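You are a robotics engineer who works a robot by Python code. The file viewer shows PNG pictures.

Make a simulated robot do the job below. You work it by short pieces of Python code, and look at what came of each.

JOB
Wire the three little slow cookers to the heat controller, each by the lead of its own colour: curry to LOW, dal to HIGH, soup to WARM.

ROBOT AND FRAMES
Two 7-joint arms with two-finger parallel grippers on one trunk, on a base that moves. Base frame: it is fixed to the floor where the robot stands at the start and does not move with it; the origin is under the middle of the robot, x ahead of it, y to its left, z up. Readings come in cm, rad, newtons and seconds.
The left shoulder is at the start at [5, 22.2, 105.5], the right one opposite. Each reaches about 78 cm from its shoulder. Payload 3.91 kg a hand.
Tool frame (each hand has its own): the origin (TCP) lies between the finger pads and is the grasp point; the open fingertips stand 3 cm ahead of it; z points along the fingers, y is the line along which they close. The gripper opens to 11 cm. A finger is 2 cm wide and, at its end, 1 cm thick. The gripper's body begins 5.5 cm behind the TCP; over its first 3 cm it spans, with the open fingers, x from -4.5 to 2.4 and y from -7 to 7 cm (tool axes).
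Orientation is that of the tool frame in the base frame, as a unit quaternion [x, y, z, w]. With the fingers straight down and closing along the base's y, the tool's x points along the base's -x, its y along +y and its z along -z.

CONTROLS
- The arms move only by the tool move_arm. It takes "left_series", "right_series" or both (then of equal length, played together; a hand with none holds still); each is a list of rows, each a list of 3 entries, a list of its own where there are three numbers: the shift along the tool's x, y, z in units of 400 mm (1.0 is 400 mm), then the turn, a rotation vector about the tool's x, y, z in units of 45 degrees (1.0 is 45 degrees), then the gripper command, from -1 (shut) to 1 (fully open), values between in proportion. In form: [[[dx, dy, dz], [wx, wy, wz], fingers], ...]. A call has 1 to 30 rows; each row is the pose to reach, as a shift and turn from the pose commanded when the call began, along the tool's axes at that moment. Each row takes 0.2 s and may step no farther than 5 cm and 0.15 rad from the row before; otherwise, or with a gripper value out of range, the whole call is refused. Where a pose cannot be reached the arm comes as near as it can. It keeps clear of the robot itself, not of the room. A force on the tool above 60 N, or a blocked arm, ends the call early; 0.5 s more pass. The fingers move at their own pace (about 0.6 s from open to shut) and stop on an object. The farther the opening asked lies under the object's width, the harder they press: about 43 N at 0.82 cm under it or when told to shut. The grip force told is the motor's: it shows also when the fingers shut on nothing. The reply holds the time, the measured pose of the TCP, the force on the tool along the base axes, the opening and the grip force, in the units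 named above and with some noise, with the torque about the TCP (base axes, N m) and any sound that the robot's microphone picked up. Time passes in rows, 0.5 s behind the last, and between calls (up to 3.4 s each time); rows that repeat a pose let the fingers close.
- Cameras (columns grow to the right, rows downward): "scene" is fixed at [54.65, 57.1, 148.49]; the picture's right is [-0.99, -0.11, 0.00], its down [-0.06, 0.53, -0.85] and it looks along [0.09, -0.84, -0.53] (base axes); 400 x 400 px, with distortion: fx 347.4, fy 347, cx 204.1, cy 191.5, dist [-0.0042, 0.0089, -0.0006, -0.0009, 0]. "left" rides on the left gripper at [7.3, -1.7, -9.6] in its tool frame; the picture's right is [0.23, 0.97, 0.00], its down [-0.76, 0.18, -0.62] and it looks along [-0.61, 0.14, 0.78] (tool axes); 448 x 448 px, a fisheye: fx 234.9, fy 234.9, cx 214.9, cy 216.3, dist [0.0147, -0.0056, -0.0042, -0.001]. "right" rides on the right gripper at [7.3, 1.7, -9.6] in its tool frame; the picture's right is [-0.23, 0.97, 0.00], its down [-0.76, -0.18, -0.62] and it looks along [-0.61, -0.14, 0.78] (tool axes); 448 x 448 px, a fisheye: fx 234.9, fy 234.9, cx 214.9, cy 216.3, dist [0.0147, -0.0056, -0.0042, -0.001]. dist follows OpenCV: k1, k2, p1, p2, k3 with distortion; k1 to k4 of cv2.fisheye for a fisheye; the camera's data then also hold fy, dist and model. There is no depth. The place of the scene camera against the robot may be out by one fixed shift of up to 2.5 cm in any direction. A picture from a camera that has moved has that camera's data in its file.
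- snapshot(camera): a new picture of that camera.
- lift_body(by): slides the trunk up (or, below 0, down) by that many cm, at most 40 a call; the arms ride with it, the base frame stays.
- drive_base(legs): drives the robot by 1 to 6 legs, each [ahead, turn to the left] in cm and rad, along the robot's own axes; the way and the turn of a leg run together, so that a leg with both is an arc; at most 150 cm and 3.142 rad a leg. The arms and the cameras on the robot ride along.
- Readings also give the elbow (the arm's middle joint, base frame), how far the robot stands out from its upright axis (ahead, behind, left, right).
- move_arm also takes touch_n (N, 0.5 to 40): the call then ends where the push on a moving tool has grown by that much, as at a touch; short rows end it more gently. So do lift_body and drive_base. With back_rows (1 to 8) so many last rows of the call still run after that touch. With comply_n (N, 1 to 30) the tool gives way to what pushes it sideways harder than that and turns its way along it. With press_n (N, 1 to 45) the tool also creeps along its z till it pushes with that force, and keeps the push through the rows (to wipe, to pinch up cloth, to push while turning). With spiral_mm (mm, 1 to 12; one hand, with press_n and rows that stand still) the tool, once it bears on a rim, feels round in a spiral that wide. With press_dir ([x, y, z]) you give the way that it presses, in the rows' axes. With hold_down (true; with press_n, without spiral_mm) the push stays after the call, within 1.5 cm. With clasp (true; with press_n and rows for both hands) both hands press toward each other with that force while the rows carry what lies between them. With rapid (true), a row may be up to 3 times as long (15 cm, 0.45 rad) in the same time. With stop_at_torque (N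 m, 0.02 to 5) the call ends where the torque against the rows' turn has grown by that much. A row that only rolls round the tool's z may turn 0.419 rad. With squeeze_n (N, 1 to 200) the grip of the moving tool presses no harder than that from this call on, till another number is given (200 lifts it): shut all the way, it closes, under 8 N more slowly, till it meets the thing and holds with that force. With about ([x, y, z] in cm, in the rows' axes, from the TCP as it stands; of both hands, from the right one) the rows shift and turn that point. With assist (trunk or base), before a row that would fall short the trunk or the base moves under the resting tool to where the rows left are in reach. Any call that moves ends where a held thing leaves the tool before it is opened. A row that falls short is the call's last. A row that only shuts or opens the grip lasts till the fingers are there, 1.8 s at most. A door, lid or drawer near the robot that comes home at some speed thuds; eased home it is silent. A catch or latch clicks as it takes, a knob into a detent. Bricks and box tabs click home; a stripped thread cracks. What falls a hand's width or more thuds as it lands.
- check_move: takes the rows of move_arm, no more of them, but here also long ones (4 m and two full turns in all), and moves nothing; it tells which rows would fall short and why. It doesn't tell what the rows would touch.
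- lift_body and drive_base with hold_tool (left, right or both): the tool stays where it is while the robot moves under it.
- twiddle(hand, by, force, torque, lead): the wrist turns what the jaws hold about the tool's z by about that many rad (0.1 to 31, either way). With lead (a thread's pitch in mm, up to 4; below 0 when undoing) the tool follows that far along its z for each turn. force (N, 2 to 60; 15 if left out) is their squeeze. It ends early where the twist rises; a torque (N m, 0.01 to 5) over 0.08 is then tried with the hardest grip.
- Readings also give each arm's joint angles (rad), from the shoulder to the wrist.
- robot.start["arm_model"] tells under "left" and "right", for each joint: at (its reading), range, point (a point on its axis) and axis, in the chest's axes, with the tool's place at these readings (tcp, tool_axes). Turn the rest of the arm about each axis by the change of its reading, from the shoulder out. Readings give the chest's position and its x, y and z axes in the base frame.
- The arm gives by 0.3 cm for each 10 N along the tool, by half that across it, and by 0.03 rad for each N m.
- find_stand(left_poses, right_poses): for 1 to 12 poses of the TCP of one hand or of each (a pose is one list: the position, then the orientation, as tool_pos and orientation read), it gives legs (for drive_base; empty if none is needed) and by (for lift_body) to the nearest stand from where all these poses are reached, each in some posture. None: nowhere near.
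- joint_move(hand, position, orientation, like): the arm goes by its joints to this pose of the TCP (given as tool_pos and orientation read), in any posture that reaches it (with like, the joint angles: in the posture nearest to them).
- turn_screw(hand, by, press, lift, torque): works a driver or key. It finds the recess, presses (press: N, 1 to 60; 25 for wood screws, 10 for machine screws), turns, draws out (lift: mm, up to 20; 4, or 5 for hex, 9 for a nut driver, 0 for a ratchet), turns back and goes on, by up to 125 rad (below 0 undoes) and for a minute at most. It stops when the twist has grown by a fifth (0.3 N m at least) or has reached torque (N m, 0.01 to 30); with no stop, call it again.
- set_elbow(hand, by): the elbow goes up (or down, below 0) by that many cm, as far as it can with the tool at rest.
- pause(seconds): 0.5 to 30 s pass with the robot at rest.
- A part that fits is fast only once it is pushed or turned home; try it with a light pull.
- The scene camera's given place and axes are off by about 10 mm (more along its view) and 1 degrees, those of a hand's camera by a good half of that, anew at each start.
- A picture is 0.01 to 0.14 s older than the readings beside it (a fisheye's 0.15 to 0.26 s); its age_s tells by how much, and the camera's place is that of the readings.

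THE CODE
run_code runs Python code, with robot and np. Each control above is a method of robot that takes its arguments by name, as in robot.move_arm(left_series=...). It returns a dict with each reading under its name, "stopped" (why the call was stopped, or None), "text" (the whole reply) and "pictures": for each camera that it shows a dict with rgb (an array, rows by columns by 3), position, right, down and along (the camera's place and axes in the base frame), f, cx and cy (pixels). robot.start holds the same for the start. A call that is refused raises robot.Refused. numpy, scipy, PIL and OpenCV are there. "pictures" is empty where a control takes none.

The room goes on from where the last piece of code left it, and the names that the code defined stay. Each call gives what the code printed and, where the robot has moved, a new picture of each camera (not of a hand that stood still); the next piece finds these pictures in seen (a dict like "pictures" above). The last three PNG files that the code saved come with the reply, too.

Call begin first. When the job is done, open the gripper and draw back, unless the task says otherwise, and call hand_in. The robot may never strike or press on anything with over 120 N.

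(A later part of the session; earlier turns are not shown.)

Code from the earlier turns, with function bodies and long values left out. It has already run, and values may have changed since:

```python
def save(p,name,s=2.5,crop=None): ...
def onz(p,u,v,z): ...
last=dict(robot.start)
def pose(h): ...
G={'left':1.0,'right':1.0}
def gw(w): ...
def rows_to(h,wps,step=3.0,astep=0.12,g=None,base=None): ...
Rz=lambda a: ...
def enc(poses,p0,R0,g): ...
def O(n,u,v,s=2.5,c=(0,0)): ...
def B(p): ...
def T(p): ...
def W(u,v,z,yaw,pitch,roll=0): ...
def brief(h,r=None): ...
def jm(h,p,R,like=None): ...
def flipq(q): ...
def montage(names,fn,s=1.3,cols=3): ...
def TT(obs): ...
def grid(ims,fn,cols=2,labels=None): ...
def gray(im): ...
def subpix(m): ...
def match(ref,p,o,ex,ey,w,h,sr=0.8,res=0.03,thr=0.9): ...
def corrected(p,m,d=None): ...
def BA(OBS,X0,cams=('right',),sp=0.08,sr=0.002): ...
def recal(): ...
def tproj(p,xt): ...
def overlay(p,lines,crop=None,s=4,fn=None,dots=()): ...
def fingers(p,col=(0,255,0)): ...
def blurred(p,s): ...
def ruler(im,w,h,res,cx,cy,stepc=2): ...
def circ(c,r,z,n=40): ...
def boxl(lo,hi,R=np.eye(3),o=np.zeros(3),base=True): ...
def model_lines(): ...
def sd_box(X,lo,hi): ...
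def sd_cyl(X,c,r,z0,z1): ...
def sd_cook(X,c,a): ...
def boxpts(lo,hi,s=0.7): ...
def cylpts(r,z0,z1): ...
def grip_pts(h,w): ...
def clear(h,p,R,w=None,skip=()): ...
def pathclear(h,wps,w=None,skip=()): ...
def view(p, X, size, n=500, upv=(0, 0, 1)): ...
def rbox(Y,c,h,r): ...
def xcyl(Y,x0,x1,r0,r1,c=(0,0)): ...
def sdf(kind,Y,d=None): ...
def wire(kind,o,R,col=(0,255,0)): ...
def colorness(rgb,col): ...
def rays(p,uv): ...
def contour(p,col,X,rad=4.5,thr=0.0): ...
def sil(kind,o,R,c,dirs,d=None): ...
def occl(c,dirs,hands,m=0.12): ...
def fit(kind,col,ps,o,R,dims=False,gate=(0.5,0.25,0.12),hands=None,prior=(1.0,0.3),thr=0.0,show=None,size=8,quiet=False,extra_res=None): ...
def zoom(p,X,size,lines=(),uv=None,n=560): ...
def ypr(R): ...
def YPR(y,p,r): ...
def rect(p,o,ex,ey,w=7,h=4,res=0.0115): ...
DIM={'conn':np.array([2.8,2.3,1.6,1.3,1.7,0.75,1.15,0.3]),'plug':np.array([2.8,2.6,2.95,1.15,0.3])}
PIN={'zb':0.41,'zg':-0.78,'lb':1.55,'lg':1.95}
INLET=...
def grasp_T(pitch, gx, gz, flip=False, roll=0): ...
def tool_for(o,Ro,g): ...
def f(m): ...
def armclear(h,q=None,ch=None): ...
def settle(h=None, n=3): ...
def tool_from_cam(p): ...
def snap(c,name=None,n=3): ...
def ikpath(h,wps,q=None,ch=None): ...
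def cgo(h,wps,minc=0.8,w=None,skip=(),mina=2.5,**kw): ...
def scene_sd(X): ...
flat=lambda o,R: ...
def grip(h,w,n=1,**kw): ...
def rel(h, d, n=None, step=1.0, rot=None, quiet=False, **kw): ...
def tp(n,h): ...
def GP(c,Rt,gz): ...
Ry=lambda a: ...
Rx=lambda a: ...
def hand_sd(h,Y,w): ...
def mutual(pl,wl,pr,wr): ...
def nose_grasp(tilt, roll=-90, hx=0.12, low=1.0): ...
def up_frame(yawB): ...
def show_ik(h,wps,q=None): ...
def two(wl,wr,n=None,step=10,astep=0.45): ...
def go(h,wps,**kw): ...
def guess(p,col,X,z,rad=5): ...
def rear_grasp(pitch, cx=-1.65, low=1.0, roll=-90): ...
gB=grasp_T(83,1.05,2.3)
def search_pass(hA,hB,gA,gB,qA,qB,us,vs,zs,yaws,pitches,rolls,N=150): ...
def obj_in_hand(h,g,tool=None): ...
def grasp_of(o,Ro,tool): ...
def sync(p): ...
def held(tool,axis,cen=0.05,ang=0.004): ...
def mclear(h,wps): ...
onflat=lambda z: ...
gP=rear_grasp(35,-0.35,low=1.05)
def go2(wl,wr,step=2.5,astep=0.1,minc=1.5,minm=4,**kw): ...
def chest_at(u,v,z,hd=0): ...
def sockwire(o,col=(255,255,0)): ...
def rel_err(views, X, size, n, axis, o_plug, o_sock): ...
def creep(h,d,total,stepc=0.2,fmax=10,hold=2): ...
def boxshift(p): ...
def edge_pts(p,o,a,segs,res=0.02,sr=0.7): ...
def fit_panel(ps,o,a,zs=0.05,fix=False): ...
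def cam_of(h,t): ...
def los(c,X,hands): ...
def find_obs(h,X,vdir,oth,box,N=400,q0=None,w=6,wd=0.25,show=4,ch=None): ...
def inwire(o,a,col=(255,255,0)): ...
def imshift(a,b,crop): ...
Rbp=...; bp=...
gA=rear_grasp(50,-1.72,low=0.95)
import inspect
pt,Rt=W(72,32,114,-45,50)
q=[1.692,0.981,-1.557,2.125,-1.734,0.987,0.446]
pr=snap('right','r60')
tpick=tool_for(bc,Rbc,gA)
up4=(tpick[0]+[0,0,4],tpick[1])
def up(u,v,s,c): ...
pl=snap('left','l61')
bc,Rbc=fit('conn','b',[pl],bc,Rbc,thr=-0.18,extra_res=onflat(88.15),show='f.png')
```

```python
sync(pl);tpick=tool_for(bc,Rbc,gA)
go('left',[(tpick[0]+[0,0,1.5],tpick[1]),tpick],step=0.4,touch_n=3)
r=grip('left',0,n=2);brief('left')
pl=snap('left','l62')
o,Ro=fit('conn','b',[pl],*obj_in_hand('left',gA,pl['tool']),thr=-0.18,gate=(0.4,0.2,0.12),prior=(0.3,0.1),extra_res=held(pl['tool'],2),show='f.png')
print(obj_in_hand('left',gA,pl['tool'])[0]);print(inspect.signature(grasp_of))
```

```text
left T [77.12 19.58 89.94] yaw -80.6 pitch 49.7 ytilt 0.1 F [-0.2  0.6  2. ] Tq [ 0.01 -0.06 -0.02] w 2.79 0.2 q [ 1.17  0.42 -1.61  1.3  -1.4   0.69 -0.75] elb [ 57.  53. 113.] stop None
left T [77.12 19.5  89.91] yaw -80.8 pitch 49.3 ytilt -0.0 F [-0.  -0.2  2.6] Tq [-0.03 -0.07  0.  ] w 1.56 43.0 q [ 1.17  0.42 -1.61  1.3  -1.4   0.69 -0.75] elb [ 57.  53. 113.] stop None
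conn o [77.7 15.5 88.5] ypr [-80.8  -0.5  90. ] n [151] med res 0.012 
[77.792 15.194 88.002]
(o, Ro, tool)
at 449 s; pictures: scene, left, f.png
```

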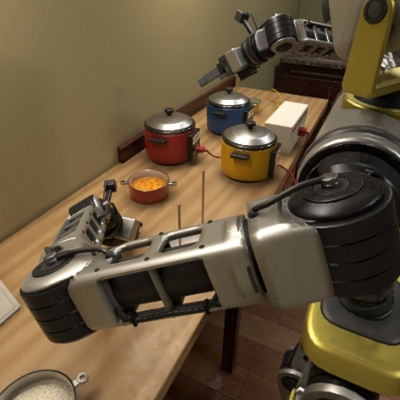

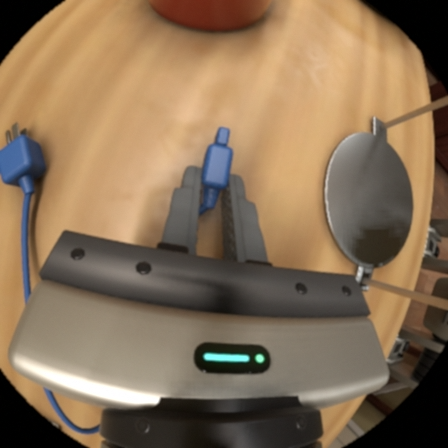

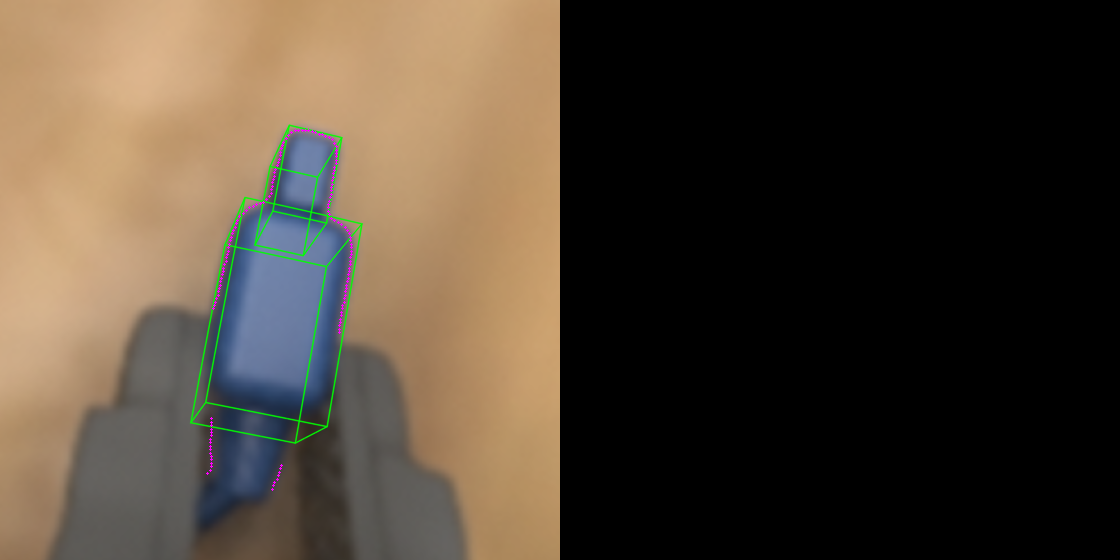

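```python
hh=held(pl['tool'],2)
o,Ro=fit('conn','b',[pl],bc,Rbc,thr=-0.18,gate=(0.4,0.2,0.12),prior=(0.3,0.1),extra_res=lambda o,R:np.r_[hh(o,R),np.full(20,(o[2]-88.15)/0.05)])
gA1=grasp_of(o,Ro,pl['tool']);print(gA1[0])
tp=tool_for([80,24,106],YPR(-15,0,50),gA1)
p0,R0=pose('left')
wps=[(p0+[0,0,5],R0),(p0+B([0,3,14]),R0),tp]
show_ik('left',wps);print(pathclear('left',wps[1:]),mclear('left',wps))
oH,RH=np.array([80,24,106.]),YPR(-15,0,50)
tB=tool_for(oH,RH,gB);back=lambda t,d:(t[0]-t[1][:,2]*d,t[1])
show_ik('right',[back(tB,12),back(tB,7),tB]);print(T(tB[0]),mutual(tp,1.6,tB,3.4)[:3])
go('left',wps[:1],step=1.0)
cgo('left',wps[1:])
```

```text
conn o [77.68 15.35 88.16] ypr [-80.8  -0.2  90. ] n [149] med res 0.014 
[-4.25   1.804 -0.079]
left err 0.00 min margin 0.54 arm (11.8, 'rods') end [ 1.31  0.85 -1.46  1.97 -2.05  0.65  1.27]
[(1.38, 'fing', 'table'), (5.55, 'motor', 'table'), (6.92, 'body', 'table')] (28.92, 'cam', 'fing')
right err 0.00 min margin 0.14 arm (12.1, 'rods') end [ 1.68  0.51 -1.88  1.66  1.72 -0.43 -1.76]
[ 78.262  22.655 107.467] [(0.46, 'fing', 'fing'), (1.76, 'body', 'body'), (3.16, 'body', 'motor')]
left T [77.17 19.56 94.85] yaw -80.7 pitch 49.6 ytilt 0.1 F [0.  0.2 0.5] Tq [ 0.03 -0.01  0.  ] w 1.56 43.1 q [ 1.26  0.46 -1.6   1.41 -1.42  0.74 -0.64] elb [ 58.  54. 115.] stop None
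left T [ 76.03  26.36 107.35] yaw -15.4 pitch 49.3 ytilt 40.1 F [ 0.2 -0.  -0.9] Tq [-0.01 -0.    0.06] w 1.56 42.5 q [ 1.4   0.85 -1.55  1.97 -2.04  0.6   1.31] elb [ 53.  64. 120.] stop None
at 454 s; pictures: scene, left
```

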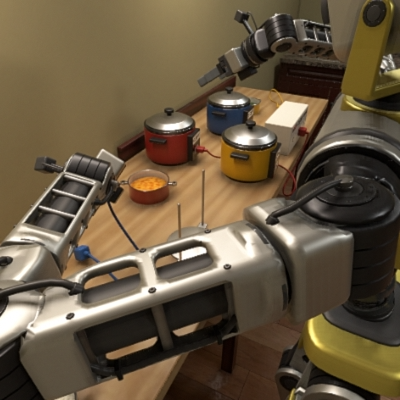

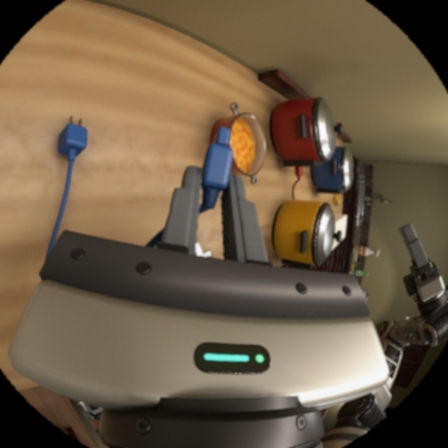

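```python
settle(n=2)
o,Ro=obj_in_hand('left',gA1);print(o,ypr(Ro))
tB=tool_for(o,Ro,gB)
wps=[back(tB,14),back(tB,7)]
for x in ikpath('right',wps): print(x[0].round(2),round(x[1],2),x[2])
print(mclear('right',wps))
print(robot.check_move(right_series=enc(rows_to('right',wps+[tB],8,0.4),*pose('right'),G['right']))['text'])
```

```text
[ 79.805  24.045 106.027] [-15.4  -0.3  50. ]
[ 2.34  1.37 -1.97  2.37  1.19 -1.25 -1.91] 0.0 (26.6, 'dal')
[ 2.3   1.28 -1.96  2.31  1.31 -1.16 -1.84] 0.0 (26.6, 'dal')
[ 2.24  1.2  -1.94  2.25  1.42 -1.06 -1.79] 0.0 (26.2, 'dal')
[ 2.18  1.12 -1.92  2.18  1.54 -0.95 -1.77] 0.0 (25.2, 'rods')
[ 2.1   1.04 -1.9   2.11  1.65 -0.83 -1.77] 0.0 (23.6, 'rods')
[ 2.    0.97 -1.86  2.03  1.77 -0.73 -1.81] 0.0 (21.8, 'rods')
[ 1.88  0.89 -1.8   1.95  1.91 -0.65 -1.88] 0.0 (19.8, 'rods')
[ 1.84  0.8  -1.83  1.9   1.84 -0.58 -1.83] 0.0 (17.4, 'rods')
[ 1.8   0.7  -1.86  1.84  1.79 -0.51 -1.78] 0.0 (15.2, 'rods')
(3.97, 'body', 'fing')
every row is in reach
at 455 s; pictures: scene
```

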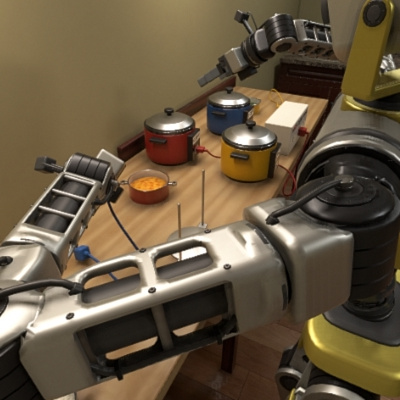

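```python
G['right']=gw(3.4)
cgo('right',wps,w=4,g=gw(3.4))
settle(n=2)
pr=snap('right','r61');pl=snap('left','l63')
o,Ro=obj_in_hand('left',gA1,pl['tool'])
o,Ro=fit('conn','b',[pr,pl],o,Ro,gate=(0.4,0.2,0.12),prior=(0.3,0.1),thr=-0.1,extra_res=held(pl['tool'],2),show='f.png')
print(grasp_of(o,Ro,pl['tool'])[0])
```

```text
right T [ 75.75  18.08 112.  ] yaw -14.7 pitch 82.3 ytilt -50.2 F [-0.1 -0.1 -0.5] Tq [-0.01 -0.01  0.02] w 3.4 0.1 q [ 1.82  0.69 -1.9   1.83  1.81 -0.48 -1.8 ] elb [ 55. -20. 129.] stop None
conn o [ 79.91  23.9  106.12] ypr [-15.8   0.4  50. ] n [122, 153] med res 0.025 
[-4.33   1.867 -0.139]
at 460 s; pictures: scene, right, f.png
```

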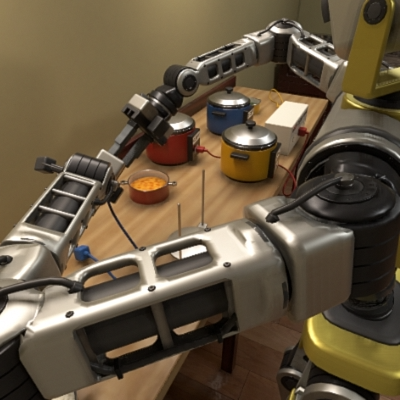

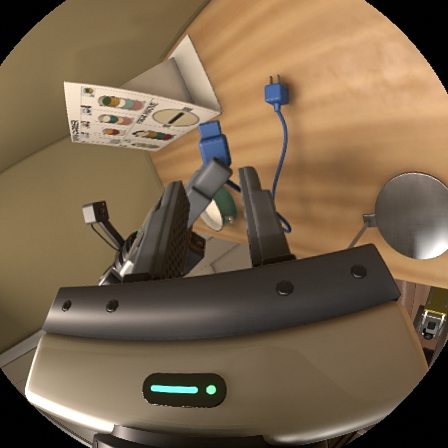

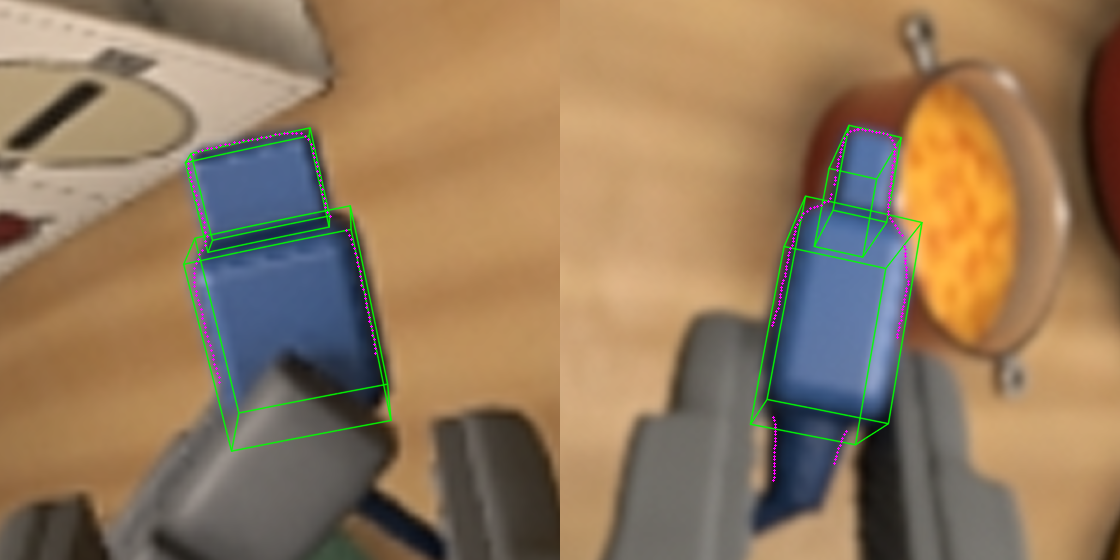

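```python
sync(pr);tB=tool_for(o,Ro,gB)
go('right',[back(tB,2.3)],step=1.0,touch_n=3)
settle(n=2)
pr=snap('right','r62');pl=snap('left','l64')
o,Ro=fit('conn','b',[pr,pl],o,Ro,gate=(0.4,0.2,0.12),prior=(0.3,0.1),thr=-0.1,extra_res=held(pl['tool'],2),show='f.png')
tB=tool_for(o,Ro,gB);print(pr['tool'][1].T@(tB[0]-pr['tool'][0]),mutual(pl['tool'],1.56,tB,3.4)[:2],mutual(pl['tool'],1.56,tB,2.3)[:2])
```

```text
right T [ 77.37  20.89 108.94] yaw -16.2 pitch 83.6 ytilt -50.2 F [-0.1  0.7  0.5] Tq [0.03 0.   0.  ] w 3.4 0.0 q [ 1.75  0.57 -1.91  1.73  1.75 -0.43 -1.75] elb [ 57. -16. 128.] stop None
conn o [ 79.96  23.9  106.11] ypr [-15.6   0.2  50. ] n [142, 147] med res 0.027 
[-0.127 -0.001  2.544] [(0.47, 'fing', 'fing'), (1.96, 'body', 'body')] [(0.13, 'fing', 'fing'), (1.96, 'body', 'body')]
at 464 s; pictures: scene, right, f.png
```

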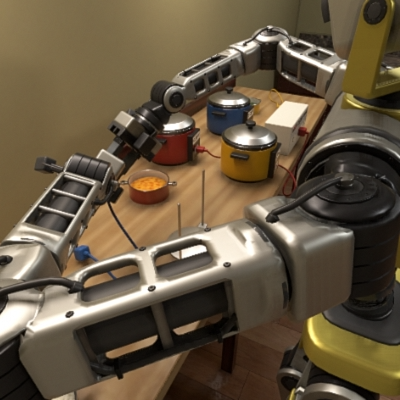

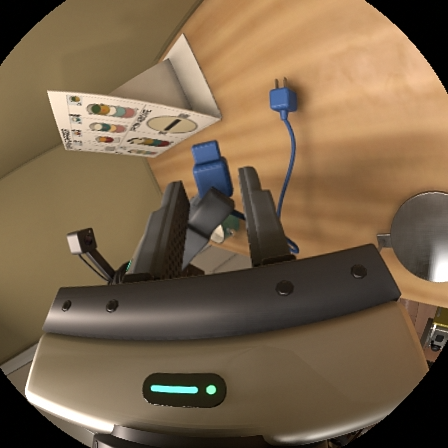

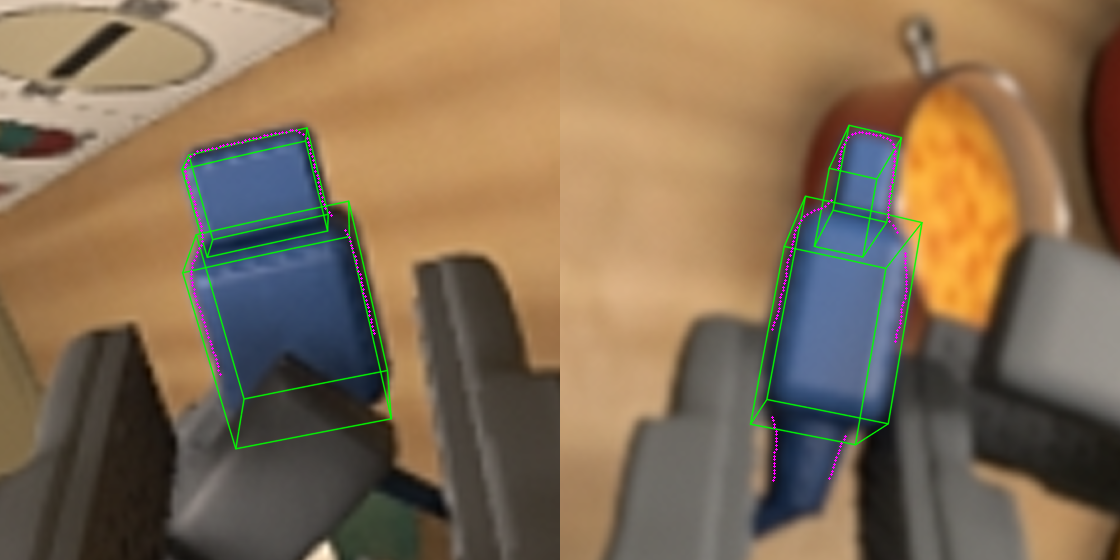

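```python
oS,aS=INLET['soup'];RS=Rz(aS);axS=RS[:,0]
for pit in (80,82,83,85,87):
    g=grasp_T(pit,1.05,2.35)
    print(pit,clear('right',*tool_for(oS-axS*1.85,RS,g),w=2.3)[:3],clear('right',*tool_for(oS,RS,g),w=2.3)[:3])
sync(pr)
go('right',[tB],step=0.3,touch_n=3)
pr=snap('right','r63')
o2,Ro2=fit('conn','b',[pr,pl],o,Ro,gate=(0.4,0.2,0.12),prior=(0.3,0.1),thr=-0.1,extra_res=held(pl['tool'],2),show='f.png')
print(grasp_of(o2,Ro2,pr['tool'])[0]);brief('left')
```

```text
80 [(0.97, 'motor', 'box'), (1.79, 'fing', 'soup'), (2.41, 'cam', 'soup')] [(-0.06, 'fing', 'soup'), (1.24, 'body', 'soup'), (2.09, 'cam', 'soup')]
82 [(1.25, 'motor', 'box'), (1.8, 'fing', 'soup'), (2.16, 'cam', 'soup')] [(-0.05, 'fing', 'soup'), (0.95, 'body', 'soup'), (1.89, 'cam', 'soup')]
83 [(1.4, 'motor', 'box'), (1.81, 'fing', 'soup'), (2.0, 'cam', 'soup')] [(-0.04, 'fing', 'soup'), (0.81, 'body', 'soup'), (1.66, 'cam', 'soup')]
85 [(1.71, 'motor', 'box'), (1.73, 'cam', 'soup'), (1.83, 'fing', 'soup')] [(-0.02, 'fing', 'soup'), (0.53, 'body', 'soup'), (1.23, 'cam', 'soup')]
87 [(1.44, 'cam', 'soup'), (1.85, 'fing', 'soup'), (1.9, 'body', 'soup')] [(0.0, 'fing', 'soup'), (0.25, 'body', 'soup'), (0.8, 'cam', 'soup')]
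right T [ 77.98  22.67 107.31] yaw -16.1 pitch 83.6 ytilt -50.0 F [-0.8 -0.7  0.5] Tq [ 0.06 -0.04  0.01] w 3.4 0.1 q [ 1.74  0.49 -1.95  1.67  1.74 -0.38 -1.73] elb [ 58. -14. 128.] stop None
conn o [ 79.84  23.9  106.08] ypr [-15.9   0.5  50. ] n [161, 150] med res 0.022 
[-1.425 -0.028  2.126]
left T [ 76.05  26.35 107.31] yaw -15.6 pitch 49.3 ytilt 40.0 F [-1.1 -0.6 -0.3] Tq [-0.   -0.04  0.03] w 1.56 43.1 q [ 1.39  0.85 -1.55  1.97 -2.04  0.6   1.31] elb [ 52.  64. 121.] stop None
at 466 s; pictures: scene, right, f.png
```

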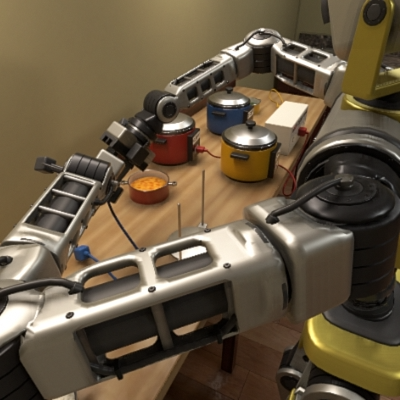

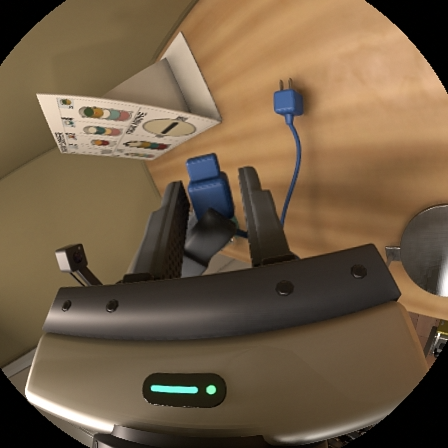

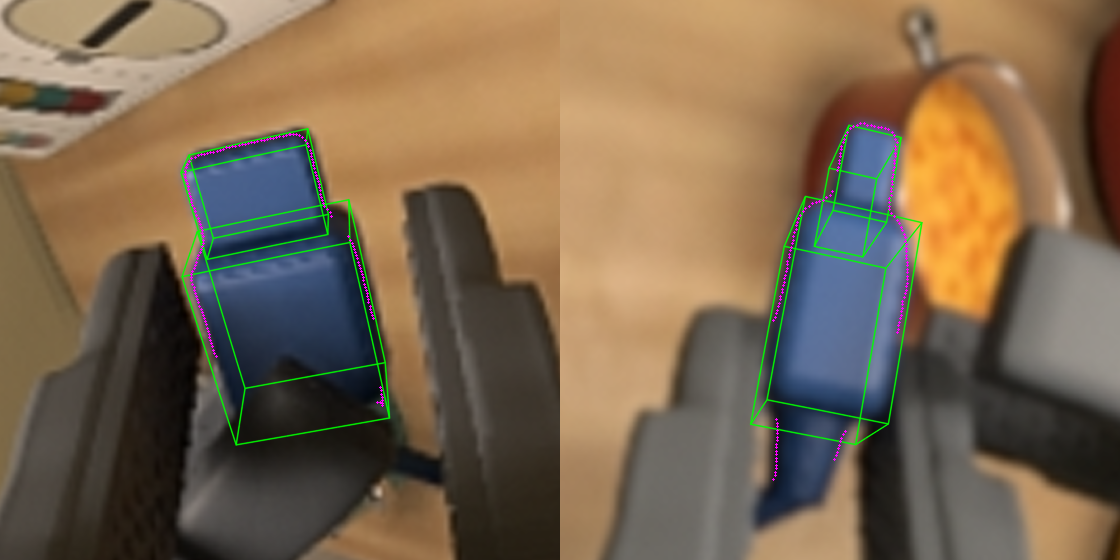

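```python
grip('right',0,n=2);brief('right');brief('left')
assert 2.1<last['right_width']<2.45
grip('left',2.8,n=2)
go('left',[back(pose('left'),2),back(pose('left'),6)],step=0.8,touch_n=4)
settle(n=2)
pr=snap('right','r64');pl=snap('left','l65')
o,Ro=fit('conn','b',[pr,pl],*obj_in_hand('right',gB,pr['tool']),gate=(0.4,0.2,0.12),prior=(0.3,0.1),thr=-0.1,extra_res=held(pr['tool'],1),show='f.png')
gB3=grasp_of(o,Ro,pr['tool']);print(gB3,np.degrees(np.arcsin(-gB3[1][2,2])))
```

```text
right T [ 77.96  22.71 107.35] yaw -16.0 pitch 83.4 ytilt -50.0 F [0.2 1.2 2. ] Tq [ 0.02 -0.02  0.04] w 2.25 43.4 q [ 1.74  0.49 -1.95  1.67  1.74 -0.38 -1.73] elb [ 58. -14. 128.] stop None
left T [ 76.06  26.16 107.37] yaw -15.3 pitch 49.5 ytilt 40.0 F [ 0.2 -2.  -1.7] Tq [ 0.03  0.01 -0.01] w 1.56 43.3 q [ 1.39  0.85 -1.55  1.97 -2.04  0.6   1.31] elb [ 53.  63. 120.] stop None
  >> stopped in row 2 (left hand): the force on the tool changed by as much as was asked (hand on the other arm); the commanded pose now lies on the row's line, as far along as the tool got
left T [ 76.03  26.35 107.47] yaw -15.7 pitch 49.3 ytilt 40.0 F [-2.4  1.3  0.6] Tq [ 0.01  0.   -0.02] w 2.79 0.0 q [ 1.4   0.86 -1.55  1.98 -2.03  0.6   1.3 ] elb [ 52.  64. 121.] stop stopped in row 2 (left hand): the force on the tool changed by as much as was asked (hand on the other arm); the commanded pose now lies on the row's line, as far along as the tool got
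conn o [ 79.91  23.76 106.04] ypr [-16.1   0.   49.9] n [94, 74] med res 0.021 
(array([-1.444,  0.07 ,  2.058]), array([[ 0.993,  0.001,  0.118],
       [ 0.001, -1.   ,  0.   ],
       [ 0.118, -0.   , -0.993]])) 83.24552640969108
at 469 s; pictures: scene, right, left, f.png
```

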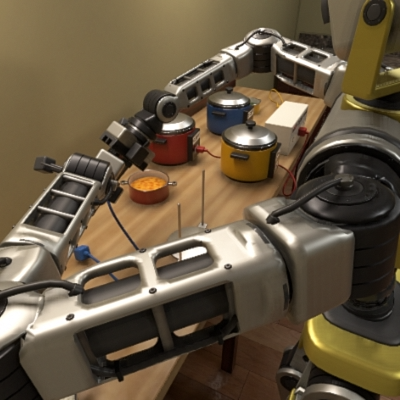

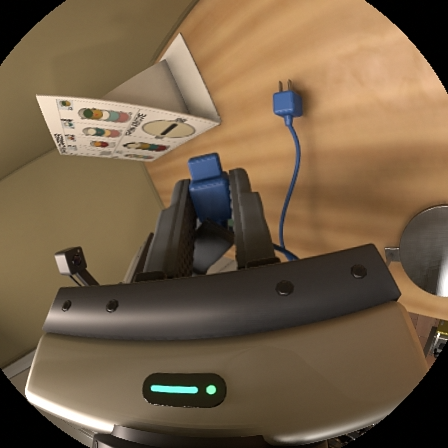

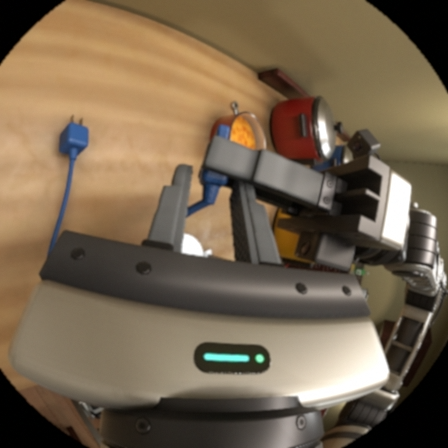

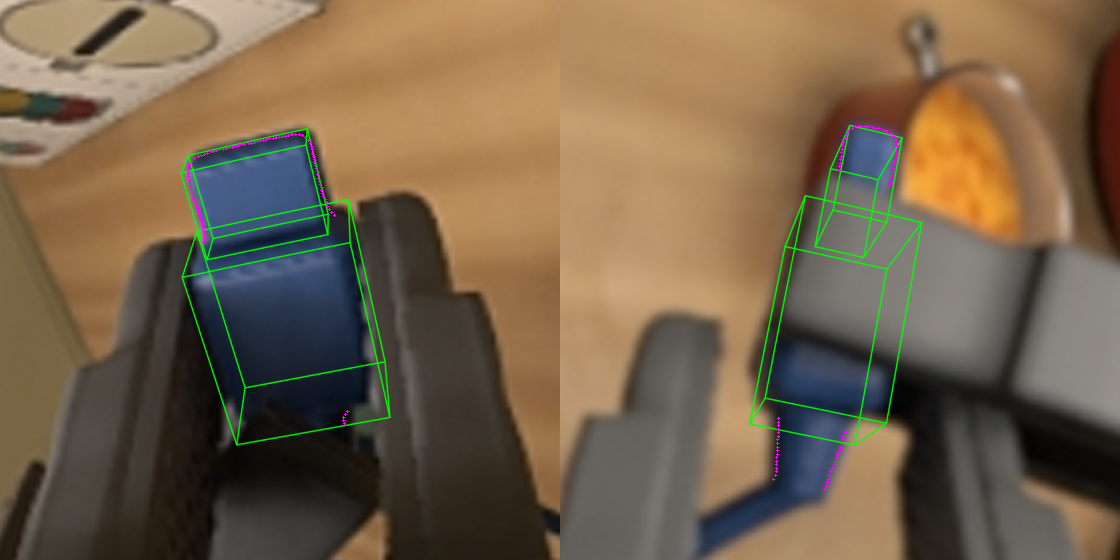

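```python
p,R=pose('left')
print(R.T@np.array(last['left_contact_force']))
go('left',[(p-R[:,0]*0.35,R)],step=0.2,touch_n=6)
p,R=pose('left')
go('left',[(p-R[:,2]*2-R[:,0]*0.1,R),(p-R[:,2]*6,R)],step=0.6,touch_n=4)
settle(n=2)
pr=snap('right','r65');pl=snap('left','l66')
o,Ro=fit('conn','b',[pr,pl],*obj_in_hand('right',gB3,pr['tool']),gate=(0.4,0.2,0.12),prior=(0.3,0.1),thr=-0.1,extra_res=held(pr['tool'],1),show='f.png')
gB4=grasp_of(o,Ro,pr['tool']);print(gB4,np.degrees(np.arcsin(-gB4[1][2,2])))
bp,Rbp=fit('plug','b',[pr,pl],bp,Rbp,thr=-0.18,gate=(1.5,0.7,0.3,0.15),extra_res=onflat(88.3),show='f2.png')
```

```text
[-1.85  -0.02  -2.561]
left T [ 75.69  26.46 107.21] yaw -15.5 pitch 49.4 ytilt 39.9 F [-0.1  0.3  0.6] Tq [ 0.01 -0.02  0.01] w 2.79 0.1 q [ 1.38  0.86 -1.54  1.99 -2.06  0.6   1.31] elb [ 52.  64. 120.] stop None
left T [ 72.75  30.1  110.79] yaw -15.5 pitch 49.4 ytilt 39.9 F [-0.2  0.3 -0.3] Tq [-0.03 -0.05  0.  ] w 2.79 0.1 q [ 1.44  1.04 -1.5   2.14 -1.91  0.65  1.23] elb [ 48.  67. 122.] stop None
conn o [ 79.88  23.8  106.04] ypr [-15.5   0.4  50. ] n [115, 37] med res 0.015 
(array([-1.44 ,  0.079,  2.096]), array([[ 0.992,  0.   ,  0.128],
       [ 0.   , -1.   , -0.   ],
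       [ 0.128,  0.   , -0.992]])) 82.64601923259289
plug o [92.53 19.96 88.3 ] ypr [-44.9   0.   90. ] n [0, 0] med res 0.000
at 474 s; pictures: scene, left, f.png, f2.png
```

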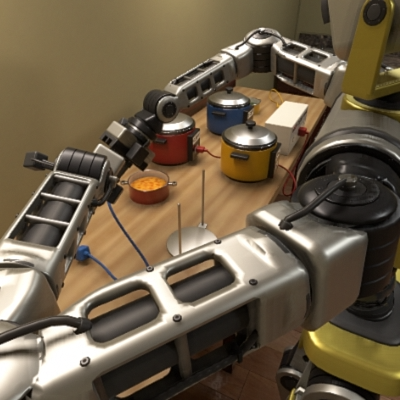

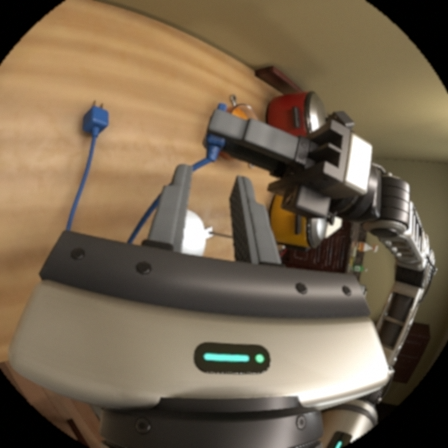

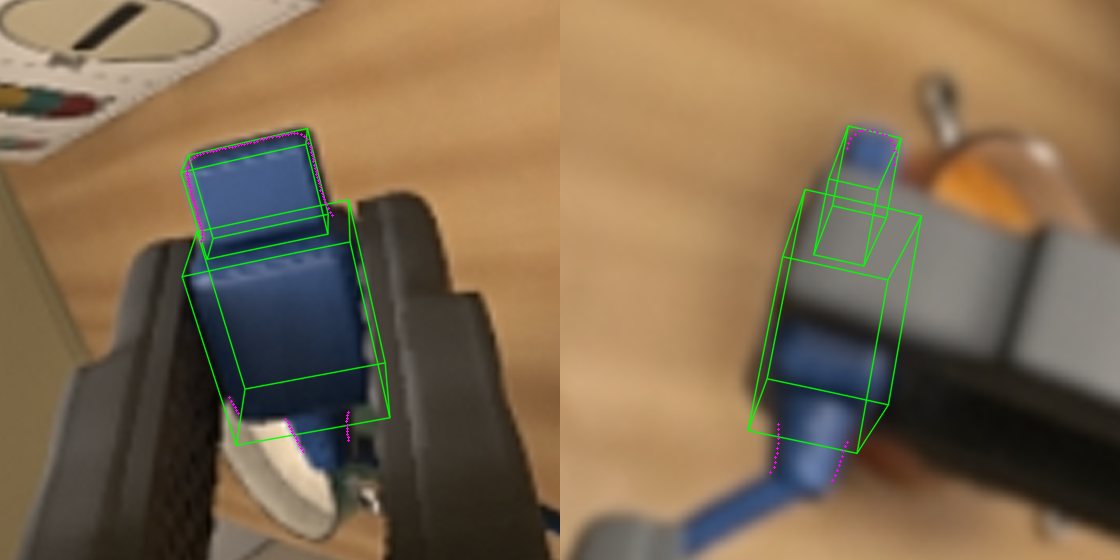

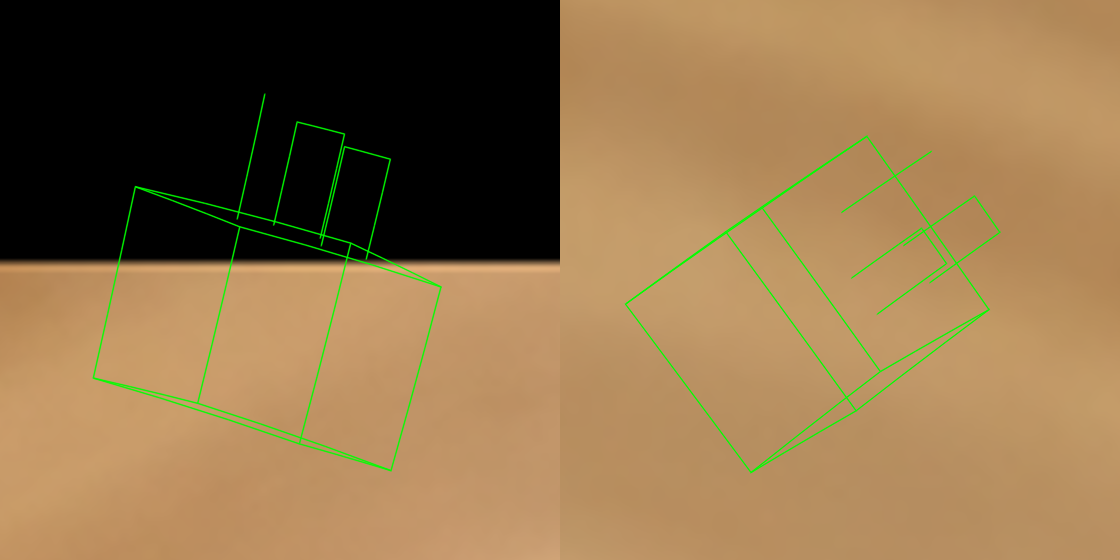

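```python
a=onz(pr,287,93,88.3);b=onz(pr,289,122,88.3);c=onz(pl,98,109,88.3);d=onz(pl,93,137,88.3);print(a,b,c,d)
```

```text
[89.021 -1.708 88.3  ] [86.242  0.784 88.3  ] [89.354 -2.731 88.3  ] [85.76  -0.813 88.3  ]
at 474 s; pictures: none, as the robot has not moved
```

```python
bp=T((a+c)/2);Rbp=YPR(-15,0,90)
bp,Rbp=fit('plug','b',[pr,pl],bp,Rbp,thr=-0.18,gate=(1.5,0.7,0.3,0.15),extra_res=onflat(88.3),show='f2.png')
tP=tool_for(bp,Rbp,gP);print(T(tP[0]),clear('left',*tP,w=4.3)[:4])
wps=[(tP[0]+[0,0,5],tP[1]),tP]
show_ik('left',wps)
print(mutual(tP,4.3,pose('right'),2.3)[:3])
save(snap('scene','s60'),'s.png',3) if False else None
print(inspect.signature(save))
```

```text
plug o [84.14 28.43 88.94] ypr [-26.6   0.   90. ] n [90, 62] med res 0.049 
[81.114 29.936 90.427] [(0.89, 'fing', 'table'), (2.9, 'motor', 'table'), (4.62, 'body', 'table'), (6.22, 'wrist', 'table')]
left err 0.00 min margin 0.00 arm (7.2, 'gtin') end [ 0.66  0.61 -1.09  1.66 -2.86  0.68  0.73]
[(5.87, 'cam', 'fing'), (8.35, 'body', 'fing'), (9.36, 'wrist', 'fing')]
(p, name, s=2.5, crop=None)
at 474 s; pictures: f2.png
```

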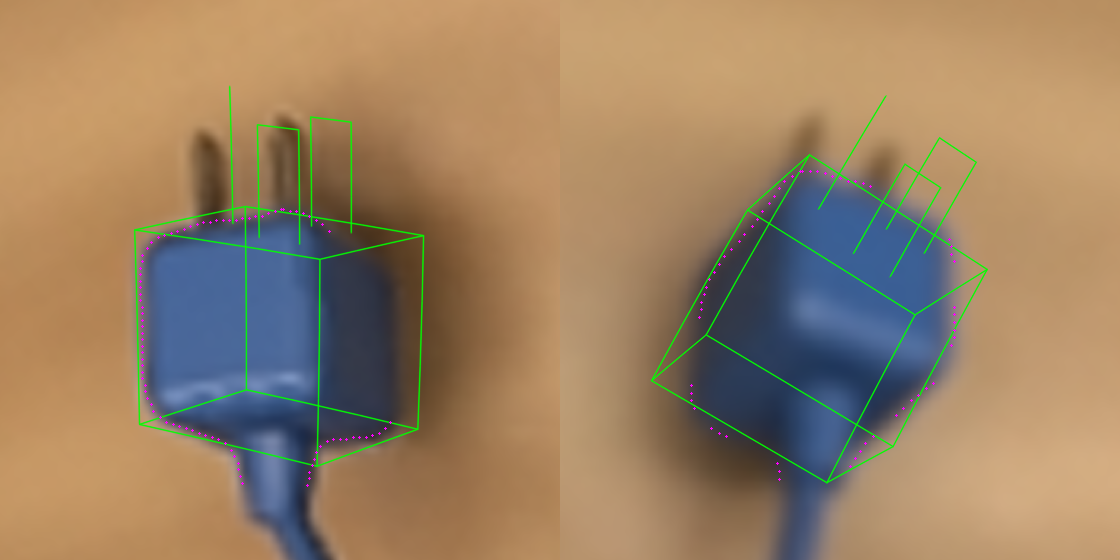

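```python
print(DIM,PIN)
flat0=lambda z,s=1:(lambda o,R:np.r_[np.repeat([R[2,0]/0.004,R[2,1]/0.004],20),np.full(20,(o[2]-z)/0.05)])
o1,R1=fit('plug','b',[pr,pl],[84.1,29,88.47],YPR(-15,0,0),thr=-0.1,gate=(1.0,0.5,0.3,0.15),extra_res=flat0(88.47))
ims=[zoom(p,o1+R1@[-0.7,0,0],8,wire('plug',o1,R1)) for p in(pr,pl)]+[zoom(p,o1+R1@[-0.7,0,0],8) for p in(pr,pl)]
grid(ims,'f2.png',2)
```

```text
{'conn': array([2.8 , 2.3 , 1.6 , 1.3 , 1.7 , 0.75, 1.15, 0.3 ]), 'plug': array([2.8 , 2.6 , 2.95, 1.15, 0.3 ])} {'zb': 0.41, 'zg': -0.78, 'lb': 1.55, 'lg': 1.95}
plug o [84.16 28.47 88.88] ypr [-25.9   0.1  -0. ] n [88, 70] med res 0.051
at 474 s; pictures: f2.png
```

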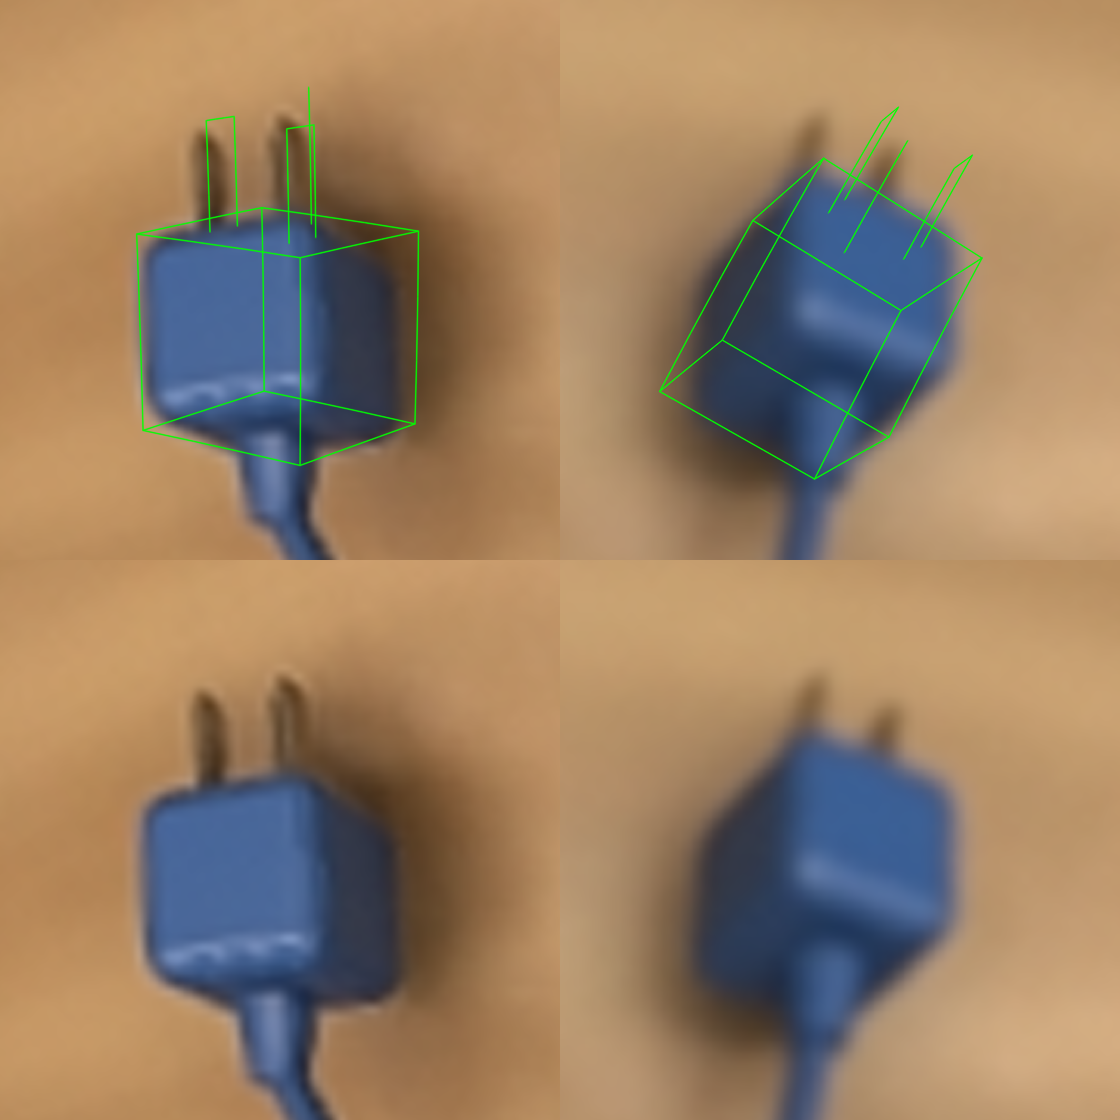

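```python
ims=[]
for init in [(-20,-20,0),(-20,20,0),(-20,-20,90),(-20,-20,20)]:
    o1,R1=fit('plug','b',[pr,pl],[84.1,28.6,88.9],YPR(*init),thr=-0.18,gate=(1.0,0.5,0.3,0.15),prior=(1,1))
    ims+=[zoom(p,o1+R1@[-0.7,0,0],8,wire('plug',o1,R1),n=400) for p in(pr,pl)]
grid(ims,'f2.png',4)
```

```text
plug o [84.19 28.49 89.07] ypr [-23.5   2.7   6.8] n [108, 67] med res 0.043 
plug o [84.16 28.78 88.79] ypr [-11.2  17.2   8.9] n [120, 95] med res 0.040 
plug o [84.26 28.56 89.24] ypr [-21.2   0.4  60.2] n [111, 60] med res 0.035 
plug o [84.19 28.49 89.07] ypr [-23.5   2.7   6.8] n [108, 67] med res 0.043
at 474 s; pictures: f2.png
```

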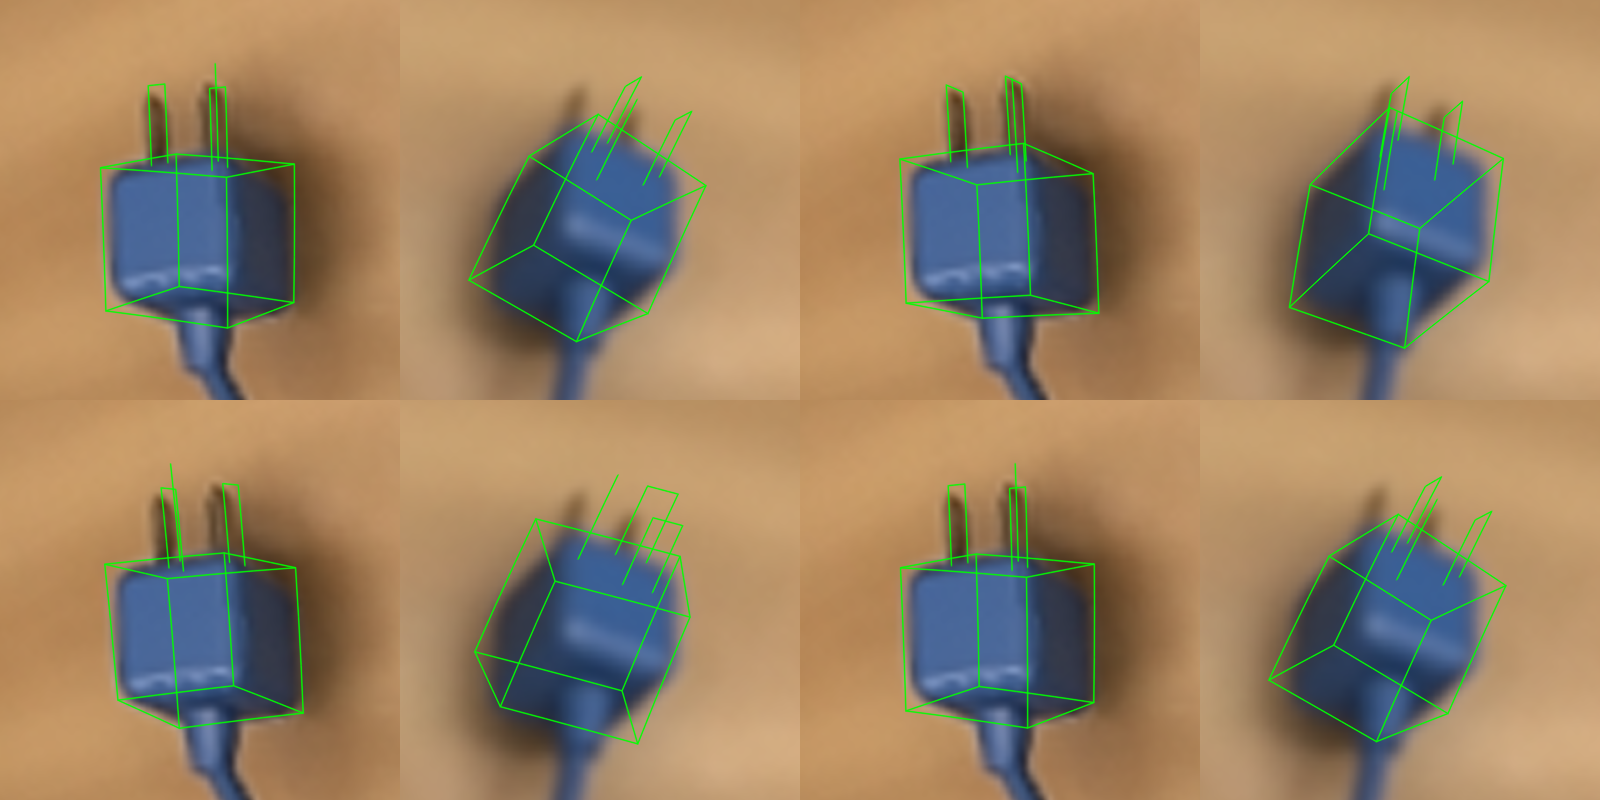

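```python
gB3=gB4
for tgt in [([82,12,104],(-15,0,60)),([82,11,103],(-20,0,65)),([80,12,104],(-15,0,55))]:
    t=tool_for(tgt[0],YPR(*tgt[1]),gB3);print(tgt,pathclear('right',[t]),mclear('right',[t]));show_ik('right',[t])
t=tool_for([82,12,104],YPR(-15,0,60),gB3)
cgo('right',[t],step=1.5,astep=0.05)
settle(n=2)
pr=snap('right','r66');pl=snap('left','l67');ps=snap('scene','s61')
montage(['l67','r66'],'m.png',s=1.8,cols=2)
```

```text
([82, 12, 104], (-15, 0, 60)) [(8.24, 'motor', 'rods'), (8.37, 'body', 'rods'), (9.32, 'body', 'rtin')] (6.25, 'fing', 'fing')
right err 0.00 min margin 0.49 arm (10.4, 'rods') end [ 1.35  0.85 -1.56  1.62  2.15 -0.51 -2.51]
([82, 11, 103], (-20, 0, 65)) [(7.17, 'motor', 'rods'), (7.47, 'body', 'rtin'), (7.73, 'body', 'rods')] (6.36, 'fing', 'motor')
right err 0.00 min margin 0.47 arm (9.1, 'rods') end [ 1.23  0.9  -1.49  1.66  2.14 -0.39 -2.53]
([80, 12, 104], (-15, 0, 55)) [(7.08, 'motor', 'rods'), (7.48, 'body', 'rods'), (8.96, 'wrist', 'rods')] (6.38, 'fing', 'fing')
right err 0.00 min margin 0.66 arm (10.5, 'rods') end [ 1.49  0.87 -1.72  1.72  2.04 -0.49 -2.33]
right T [ 79.99  10.64 105.31] yaw -15.0 pitch 82.5 ytilt -59.9 F [ 0.3  0.1 -0.1] Tq [ 0.02  0.02 -0.01] w 2.25 42.6 q [ 1.35  0.85 -1.56  1.62  2.14 -0.51 -2.5 ] elb [ 52. -23. 119.] stop None
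at 478 s; pictures: scene, right, m.png
```

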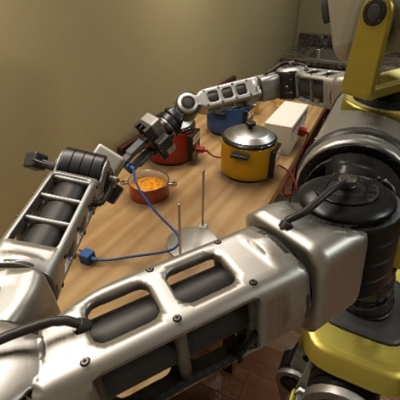

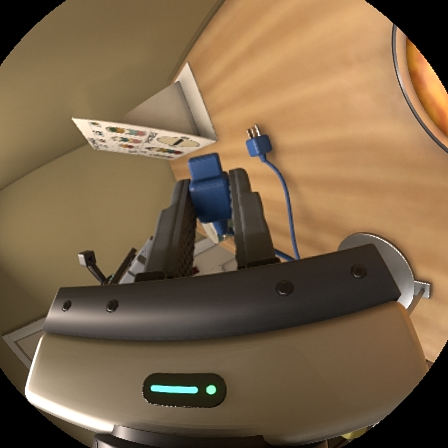

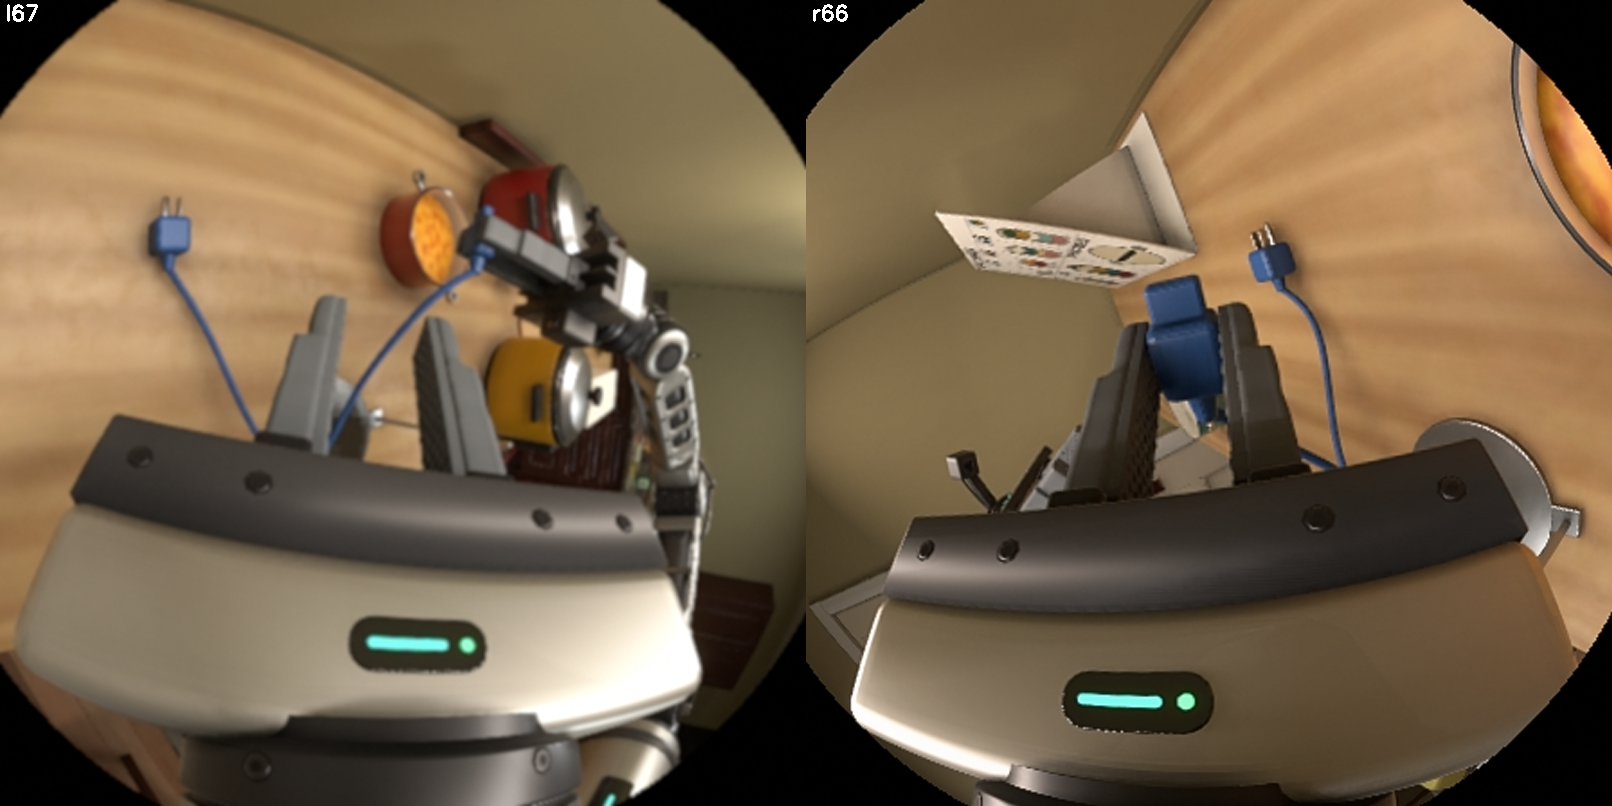

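```python
a=TT([O('l67',171,216,1.8),O('r66',1268-806,249,1.8)]);b=TT([O('l67',170,267,1.8),O('r66',1281-806,289,1.8)]);print(a,b)
d=a[0]-b[0];yw=np.degrees(np.arctan2(d[1],d[0]));ims=[]
for init in [(yw,0,0),(yw,0,45),(yw,0,90)]:
    o1,R1=fit('plug','b',[pr,pl],a[0],YPR(*init),thr=-0.18,gate=(1.0,0.5,0.3,0.15),prior=(1,1))
    ims+=[zoom(p,o1+R1@[-0.7,0,0],8,wire('plug',o1,R1),n=400) for p in(pr,pl)]
ims+=[zoom(p,o1+R1@[-0.7,0,0],8,n=400) for p in(pr,pl)]
grid(ims,'f2.png',4)
```

```text
(array([82.81, 28.91, 88.66]), [1.8, 1.7]) (array([79.08, 28.87, 88.65]), [0.5, 0.4])
plug o [82.92 28.95 88.78] ypr [ -0.1  -2.7 -10.2] n [81, 92] med res 0.043 
plug o [82.89 29.27 88.48] ypr [ 3.8  1.3 26.8] n [85, 71] med res 0.029 
plug o [82.94 29.   88.88] ypr [ 1.2 -4.4 73.5] n [73, 87] med res 0.043
at 478 s; pictures: f2.png
```

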